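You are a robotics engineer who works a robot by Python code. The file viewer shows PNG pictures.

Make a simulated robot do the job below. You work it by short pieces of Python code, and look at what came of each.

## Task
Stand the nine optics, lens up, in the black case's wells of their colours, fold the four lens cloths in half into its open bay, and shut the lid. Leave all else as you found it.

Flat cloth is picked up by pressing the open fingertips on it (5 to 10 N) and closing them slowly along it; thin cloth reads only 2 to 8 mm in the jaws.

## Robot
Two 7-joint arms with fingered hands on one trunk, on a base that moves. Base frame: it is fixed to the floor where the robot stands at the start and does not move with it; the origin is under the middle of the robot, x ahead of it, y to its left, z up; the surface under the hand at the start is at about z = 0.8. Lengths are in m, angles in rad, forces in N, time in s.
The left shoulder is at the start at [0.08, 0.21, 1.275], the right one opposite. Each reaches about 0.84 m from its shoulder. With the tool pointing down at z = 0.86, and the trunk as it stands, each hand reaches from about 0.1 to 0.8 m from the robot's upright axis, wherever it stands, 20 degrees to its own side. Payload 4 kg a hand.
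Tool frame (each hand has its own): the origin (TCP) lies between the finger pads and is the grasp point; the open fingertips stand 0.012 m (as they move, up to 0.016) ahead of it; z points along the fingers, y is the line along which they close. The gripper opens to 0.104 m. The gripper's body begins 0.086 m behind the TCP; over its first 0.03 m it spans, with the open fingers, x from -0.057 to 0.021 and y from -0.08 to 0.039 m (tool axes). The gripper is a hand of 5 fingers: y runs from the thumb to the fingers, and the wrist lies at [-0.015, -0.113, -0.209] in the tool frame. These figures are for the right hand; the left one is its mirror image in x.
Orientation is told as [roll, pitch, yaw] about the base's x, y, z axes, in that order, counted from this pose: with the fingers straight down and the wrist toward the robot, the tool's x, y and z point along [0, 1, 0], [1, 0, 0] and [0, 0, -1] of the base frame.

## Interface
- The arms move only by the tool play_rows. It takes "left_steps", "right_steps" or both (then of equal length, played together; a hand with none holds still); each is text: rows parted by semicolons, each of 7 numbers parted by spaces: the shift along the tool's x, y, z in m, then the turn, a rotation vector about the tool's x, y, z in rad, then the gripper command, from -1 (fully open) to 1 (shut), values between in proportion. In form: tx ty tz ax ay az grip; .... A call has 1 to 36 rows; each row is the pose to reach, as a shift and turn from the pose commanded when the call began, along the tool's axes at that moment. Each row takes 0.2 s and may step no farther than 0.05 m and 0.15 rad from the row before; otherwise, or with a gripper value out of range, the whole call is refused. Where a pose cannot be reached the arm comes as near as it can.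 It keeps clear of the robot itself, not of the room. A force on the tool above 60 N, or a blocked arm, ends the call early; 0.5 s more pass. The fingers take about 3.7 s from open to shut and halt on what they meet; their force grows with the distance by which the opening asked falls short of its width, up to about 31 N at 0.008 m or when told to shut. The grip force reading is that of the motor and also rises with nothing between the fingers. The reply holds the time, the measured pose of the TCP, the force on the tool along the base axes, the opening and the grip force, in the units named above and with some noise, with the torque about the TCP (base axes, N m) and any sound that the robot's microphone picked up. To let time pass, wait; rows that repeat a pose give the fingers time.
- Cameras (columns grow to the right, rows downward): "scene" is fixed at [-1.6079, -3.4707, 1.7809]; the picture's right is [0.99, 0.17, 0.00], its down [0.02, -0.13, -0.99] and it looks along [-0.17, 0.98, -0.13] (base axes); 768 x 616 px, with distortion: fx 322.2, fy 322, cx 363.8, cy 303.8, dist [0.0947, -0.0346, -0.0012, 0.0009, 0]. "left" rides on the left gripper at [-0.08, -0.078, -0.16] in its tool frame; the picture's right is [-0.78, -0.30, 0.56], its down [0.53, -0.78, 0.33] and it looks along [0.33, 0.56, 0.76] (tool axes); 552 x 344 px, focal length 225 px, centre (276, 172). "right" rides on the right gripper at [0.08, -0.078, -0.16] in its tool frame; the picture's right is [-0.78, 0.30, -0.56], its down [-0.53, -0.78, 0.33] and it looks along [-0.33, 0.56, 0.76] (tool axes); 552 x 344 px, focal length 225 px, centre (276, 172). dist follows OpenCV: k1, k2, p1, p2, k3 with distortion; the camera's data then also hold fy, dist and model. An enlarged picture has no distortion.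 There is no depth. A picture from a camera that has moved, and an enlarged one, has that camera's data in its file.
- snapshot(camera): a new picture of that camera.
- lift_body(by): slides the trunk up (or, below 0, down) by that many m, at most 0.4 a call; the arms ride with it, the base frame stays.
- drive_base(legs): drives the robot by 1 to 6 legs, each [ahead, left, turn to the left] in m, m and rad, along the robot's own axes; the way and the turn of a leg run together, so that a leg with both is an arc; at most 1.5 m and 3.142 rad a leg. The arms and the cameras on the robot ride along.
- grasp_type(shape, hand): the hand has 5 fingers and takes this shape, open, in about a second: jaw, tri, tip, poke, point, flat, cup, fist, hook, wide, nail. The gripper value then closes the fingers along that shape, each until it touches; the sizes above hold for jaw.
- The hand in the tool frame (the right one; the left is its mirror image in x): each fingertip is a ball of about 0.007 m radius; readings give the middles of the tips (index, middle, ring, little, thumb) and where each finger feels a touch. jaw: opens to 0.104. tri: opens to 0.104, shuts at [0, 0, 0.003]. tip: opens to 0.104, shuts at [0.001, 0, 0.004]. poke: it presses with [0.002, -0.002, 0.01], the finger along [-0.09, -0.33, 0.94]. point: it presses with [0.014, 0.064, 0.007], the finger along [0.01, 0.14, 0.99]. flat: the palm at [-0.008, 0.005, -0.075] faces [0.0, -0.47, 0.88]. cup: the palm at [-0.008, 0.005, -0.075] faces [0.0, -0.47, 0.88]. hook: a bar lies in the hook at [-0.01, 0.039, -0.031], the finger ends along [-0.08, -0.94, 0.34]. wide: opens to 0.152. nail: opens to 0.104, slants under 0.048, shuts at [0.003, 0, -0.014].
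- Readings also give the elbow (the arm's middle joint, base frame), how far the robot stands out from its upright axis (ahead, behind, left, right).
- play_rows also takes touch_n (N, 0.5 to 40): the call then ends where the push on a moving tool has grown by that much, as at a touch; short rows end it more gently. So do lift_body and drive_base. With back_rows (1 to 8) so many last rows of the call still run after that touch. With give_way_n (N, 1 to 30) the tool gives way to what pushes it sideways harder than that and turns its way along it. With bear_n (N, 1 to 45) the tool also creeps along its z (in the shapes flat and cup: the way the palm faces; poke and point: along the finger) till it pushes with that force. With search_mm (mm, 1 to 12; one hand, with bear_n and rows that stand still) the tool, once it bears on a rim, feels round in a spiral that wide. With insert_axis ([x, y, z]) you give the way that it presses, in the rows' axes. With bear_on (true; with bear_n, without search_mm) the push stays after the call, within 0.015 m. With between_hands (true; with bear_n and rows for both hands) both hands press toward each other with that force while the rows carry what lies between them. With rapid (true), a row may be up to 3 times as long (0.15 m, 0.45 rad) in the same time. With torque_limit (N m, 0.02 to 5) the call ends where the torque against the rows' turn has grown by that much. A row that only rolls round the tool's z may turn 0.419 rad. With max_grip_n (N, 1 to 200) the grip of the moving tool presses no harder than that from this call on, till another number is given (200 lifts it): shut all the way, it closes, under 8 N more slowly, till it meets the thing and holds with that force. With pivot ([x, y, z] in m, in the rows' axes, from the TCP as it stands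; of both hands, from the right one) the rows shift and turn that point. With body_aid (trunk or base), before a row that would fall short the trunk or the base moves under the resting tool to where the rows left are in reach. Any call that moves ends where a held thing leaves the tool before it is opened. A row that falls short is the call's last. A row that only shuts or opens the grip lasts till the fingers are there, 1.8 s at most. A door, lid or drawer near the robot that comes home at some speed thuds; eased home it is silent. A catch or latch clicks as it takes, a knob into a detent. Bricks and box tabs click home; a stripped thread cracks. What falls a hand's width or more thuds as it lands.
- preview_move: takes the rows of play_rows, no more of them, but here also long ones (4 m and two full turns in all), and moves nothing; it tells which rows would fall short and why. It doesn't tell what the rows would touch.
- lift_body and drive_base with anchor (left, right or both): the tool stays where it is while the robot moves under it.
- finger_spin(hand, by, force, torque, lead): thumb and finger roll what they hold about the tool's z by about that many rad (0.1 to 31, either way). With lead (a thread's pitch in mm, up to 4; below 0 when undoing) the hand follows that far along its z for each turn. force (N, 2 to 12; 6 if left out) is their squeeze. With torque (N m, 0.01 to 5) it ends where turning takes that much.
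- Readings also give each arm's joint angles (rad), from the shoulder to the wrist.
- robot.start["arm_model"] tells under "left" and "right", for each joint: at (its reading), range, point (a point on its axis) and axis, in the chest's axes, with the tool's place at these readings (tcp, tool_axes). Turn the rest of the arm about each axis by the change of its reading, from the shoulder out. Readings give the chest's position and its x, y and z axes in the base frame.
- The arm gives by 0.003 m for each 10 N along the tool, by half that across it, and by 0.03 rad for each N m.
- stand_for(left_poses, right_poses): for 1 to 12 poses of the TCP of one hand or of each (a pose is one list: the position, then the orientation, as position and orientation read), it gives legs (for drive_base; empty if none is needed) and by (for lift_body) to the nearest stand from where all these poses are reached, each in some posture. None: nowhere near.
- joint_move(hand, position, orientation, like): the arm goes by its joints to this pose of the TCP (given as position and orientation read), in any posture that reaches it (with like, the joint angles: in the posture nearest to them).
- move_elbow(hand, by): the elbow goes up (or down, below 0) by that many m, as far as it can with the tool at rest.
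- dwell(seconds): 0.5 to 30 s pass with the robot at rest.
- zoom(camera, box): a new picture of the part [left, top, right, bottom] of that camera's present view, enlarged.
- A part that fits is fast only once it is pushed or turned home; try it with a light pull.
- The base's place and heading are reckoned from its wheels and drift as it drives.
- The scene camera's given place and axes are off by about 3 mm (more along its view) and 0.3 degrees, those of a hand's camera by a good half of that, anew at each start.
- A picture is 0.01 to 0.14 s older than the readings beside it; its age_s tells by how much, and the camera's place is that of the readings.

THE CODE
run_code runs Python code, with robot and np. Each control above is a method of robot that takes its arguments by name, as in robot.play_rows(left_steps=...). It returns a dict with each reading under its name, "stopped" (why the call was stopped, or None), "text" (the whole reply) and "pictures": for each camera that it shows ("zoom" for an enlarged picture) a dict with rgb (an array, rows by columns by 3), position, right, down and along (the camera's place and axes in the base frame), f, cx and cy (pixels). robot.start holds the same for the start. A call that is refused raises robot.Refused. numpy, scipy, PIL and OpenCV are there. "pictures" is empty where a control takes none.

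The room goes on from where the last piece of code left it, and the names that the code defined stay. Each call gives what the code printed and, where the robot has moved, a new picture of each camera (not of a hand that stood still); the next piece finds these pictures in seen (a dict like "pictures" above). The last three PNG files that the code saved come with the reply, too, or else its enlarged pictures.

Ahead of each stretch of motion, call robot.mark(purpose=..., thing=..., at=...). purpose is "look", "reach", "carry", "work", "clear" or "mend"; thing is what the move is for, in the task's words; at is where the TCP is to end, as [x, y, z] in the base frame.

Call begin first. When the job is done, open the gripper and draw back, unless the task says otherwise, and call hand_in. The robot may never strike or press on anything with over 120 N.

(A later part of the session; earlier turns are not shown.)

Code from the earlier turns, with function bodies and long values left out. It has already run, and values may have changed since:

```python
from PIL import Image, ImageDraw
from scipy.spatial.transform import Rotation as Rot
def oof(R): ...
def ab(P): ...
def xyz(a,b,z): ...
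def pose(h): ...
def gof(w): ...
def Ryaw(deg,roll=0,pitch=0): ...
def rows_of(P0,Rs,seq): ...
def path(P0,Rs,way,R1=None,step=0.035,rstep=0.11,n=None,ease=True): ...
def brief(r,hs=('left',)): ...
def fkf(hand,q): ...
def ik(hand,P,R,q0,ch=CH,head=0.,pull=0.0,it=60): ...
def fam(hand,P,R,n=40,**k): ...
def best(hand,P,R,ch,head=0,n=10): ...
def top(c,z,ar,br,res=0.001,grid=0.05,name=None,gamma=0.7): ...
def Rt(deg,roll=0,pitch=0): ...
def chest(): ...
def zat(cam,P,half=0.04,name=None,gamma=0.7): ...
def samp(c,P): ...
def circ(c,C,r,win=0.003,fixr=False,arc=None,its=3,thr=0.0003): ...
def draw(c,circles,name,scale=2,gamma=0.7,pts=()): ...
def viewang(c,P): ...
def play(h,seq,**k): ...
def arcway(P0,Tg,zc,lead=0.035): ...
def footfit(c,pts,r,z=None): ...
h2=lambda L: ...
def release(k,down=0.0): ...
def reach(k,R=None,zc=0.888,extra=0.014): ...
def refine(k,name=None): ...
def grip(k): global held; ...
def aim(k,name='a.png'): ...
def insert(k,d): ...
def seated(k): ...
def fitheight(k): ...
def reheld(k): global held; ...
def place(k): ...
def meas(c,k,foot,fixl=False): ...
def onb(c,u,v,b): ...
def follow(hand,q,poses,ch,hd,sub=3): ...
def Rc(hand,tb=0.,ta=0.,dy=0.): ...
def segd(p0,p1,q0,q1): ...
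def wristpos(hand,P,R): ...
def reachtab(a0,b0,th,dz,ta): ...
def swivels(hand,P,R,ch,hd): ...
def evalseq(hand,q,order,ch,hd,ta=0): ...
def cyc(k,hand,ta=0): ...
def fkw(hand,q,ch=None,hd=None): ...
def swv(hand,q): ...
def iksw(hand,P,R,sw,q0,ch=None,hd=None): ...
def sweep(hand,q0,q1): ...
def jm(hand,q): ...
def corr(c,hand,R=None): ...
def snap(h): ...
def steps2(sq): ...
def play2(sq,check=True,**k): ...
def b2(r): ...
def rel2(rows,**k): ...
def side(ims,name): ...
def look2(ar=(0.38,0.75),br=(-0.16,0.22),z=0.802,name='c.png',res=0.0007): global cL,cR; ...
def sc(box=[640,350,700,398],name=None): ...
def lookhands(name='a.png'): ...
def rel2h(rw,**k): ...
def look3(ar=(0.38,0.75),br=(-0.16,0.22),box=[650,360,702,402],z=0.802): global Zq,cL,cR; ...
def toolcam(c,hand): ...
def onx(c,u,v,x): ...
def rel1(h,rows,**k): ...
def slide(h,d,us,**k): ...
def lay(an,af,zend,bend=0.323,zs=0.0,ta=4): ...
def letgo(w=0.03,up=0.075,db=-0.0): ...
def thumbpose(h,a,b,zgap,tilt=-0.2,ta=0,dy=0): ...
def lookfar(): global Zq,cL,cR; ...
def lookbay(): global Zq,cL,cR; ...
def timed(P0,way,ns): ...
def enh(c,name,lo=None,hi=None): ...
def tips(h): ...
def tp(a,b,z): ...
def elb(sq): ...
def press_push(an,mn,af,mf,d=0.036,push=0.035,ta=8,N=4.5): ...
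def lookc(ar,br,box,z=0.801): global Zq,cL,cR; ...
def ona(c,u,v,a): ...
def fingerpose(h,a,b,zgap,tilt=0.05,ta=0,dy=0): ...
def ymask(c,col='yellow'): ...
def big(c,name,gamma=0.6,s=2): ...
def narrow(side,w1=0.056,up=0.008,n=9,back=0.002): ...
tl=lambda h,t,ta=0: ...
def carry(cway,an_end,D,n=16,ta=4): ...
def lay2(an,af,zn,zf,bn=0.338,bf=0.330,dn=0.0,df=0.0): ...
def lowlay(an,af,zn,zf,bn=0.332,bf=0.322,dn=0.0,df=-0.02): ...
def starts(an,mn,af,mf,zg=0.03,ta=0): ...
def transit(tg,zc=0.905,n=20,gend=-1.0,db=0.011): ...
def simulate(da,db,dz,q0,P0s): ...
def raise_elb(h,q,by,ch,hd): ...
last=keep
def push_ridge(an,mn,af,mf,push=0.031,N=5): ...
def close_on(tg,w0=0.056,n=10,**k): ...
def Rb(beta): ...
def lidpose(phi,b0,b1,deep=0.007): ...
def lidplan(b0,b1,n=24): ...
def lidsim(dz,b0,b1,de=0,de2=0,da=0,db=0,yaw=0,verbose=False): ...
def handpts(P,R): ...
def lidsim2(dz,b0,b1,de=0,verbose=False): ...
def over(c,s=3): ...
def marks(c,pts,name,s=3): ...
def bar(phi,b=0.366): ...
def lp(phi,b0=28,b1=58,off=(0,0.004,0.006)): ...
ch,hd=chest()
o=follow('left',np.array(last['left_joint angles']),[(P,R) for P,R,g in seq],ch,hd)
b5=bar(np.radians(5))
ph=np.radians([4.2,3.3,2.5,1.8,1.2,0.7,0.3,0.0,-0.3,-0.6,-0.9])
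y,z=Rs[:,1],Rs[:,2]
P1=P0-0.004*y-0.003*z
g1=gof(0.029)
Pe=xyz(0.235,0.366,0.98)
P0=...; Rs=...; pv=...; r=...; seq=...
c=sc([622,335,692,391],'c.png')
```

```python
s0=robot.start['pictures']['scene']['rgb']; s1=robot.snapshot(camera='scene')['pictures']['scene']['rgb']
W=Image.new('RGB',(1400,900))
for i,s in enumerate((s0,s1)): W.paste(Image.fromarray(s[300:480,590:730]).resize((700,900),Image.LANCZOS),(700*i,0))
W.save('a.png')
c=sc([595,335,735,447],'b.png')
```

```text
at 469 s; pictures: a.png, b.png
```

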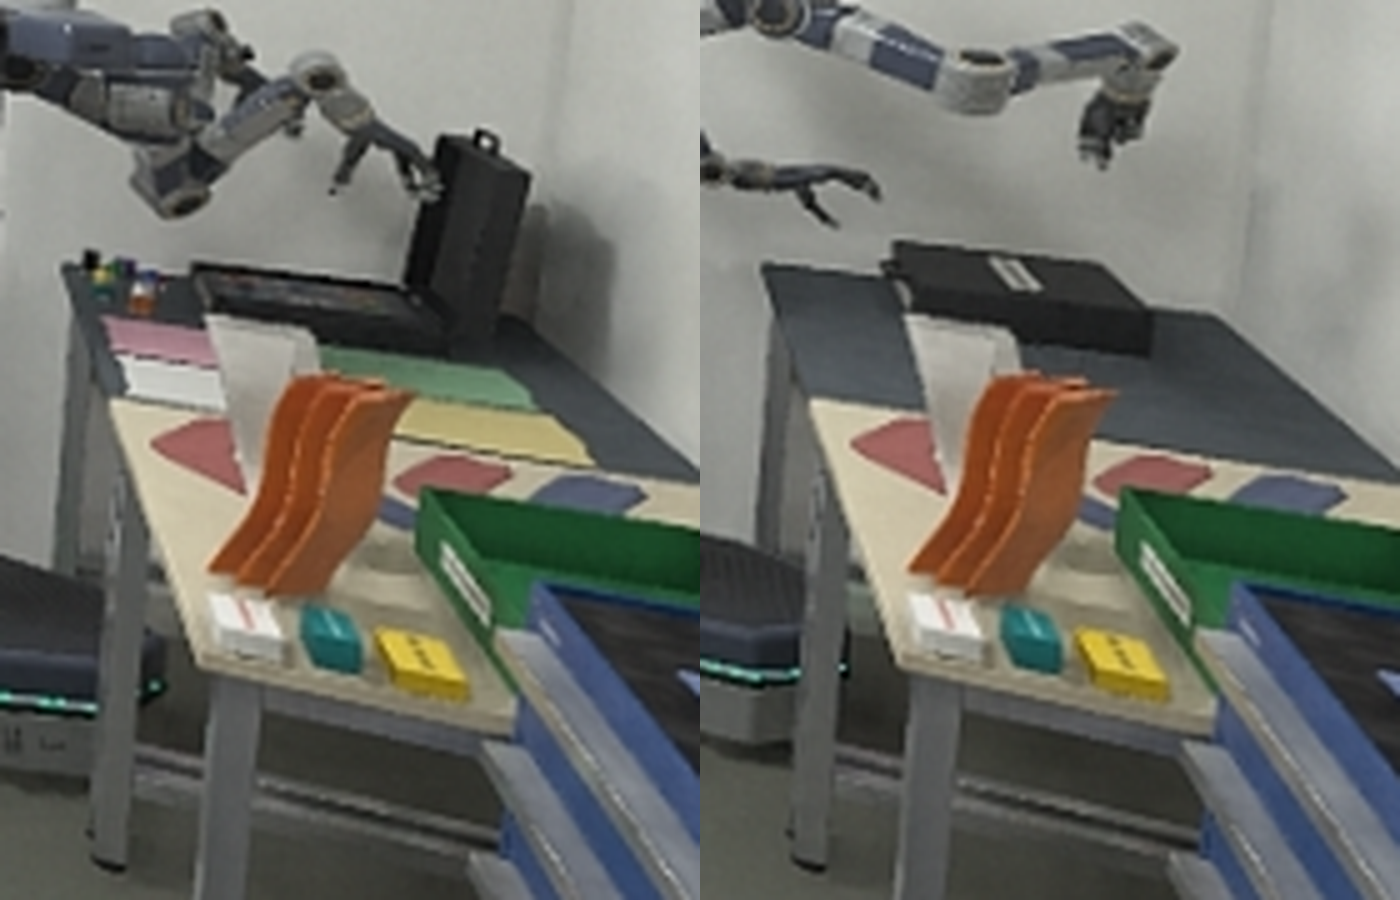

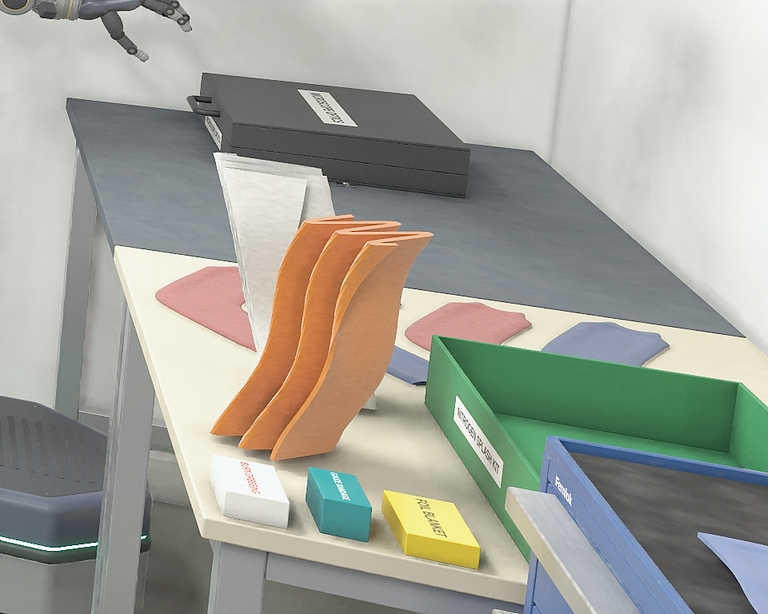

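Request:
hand_in()

```text
Handed in.
```

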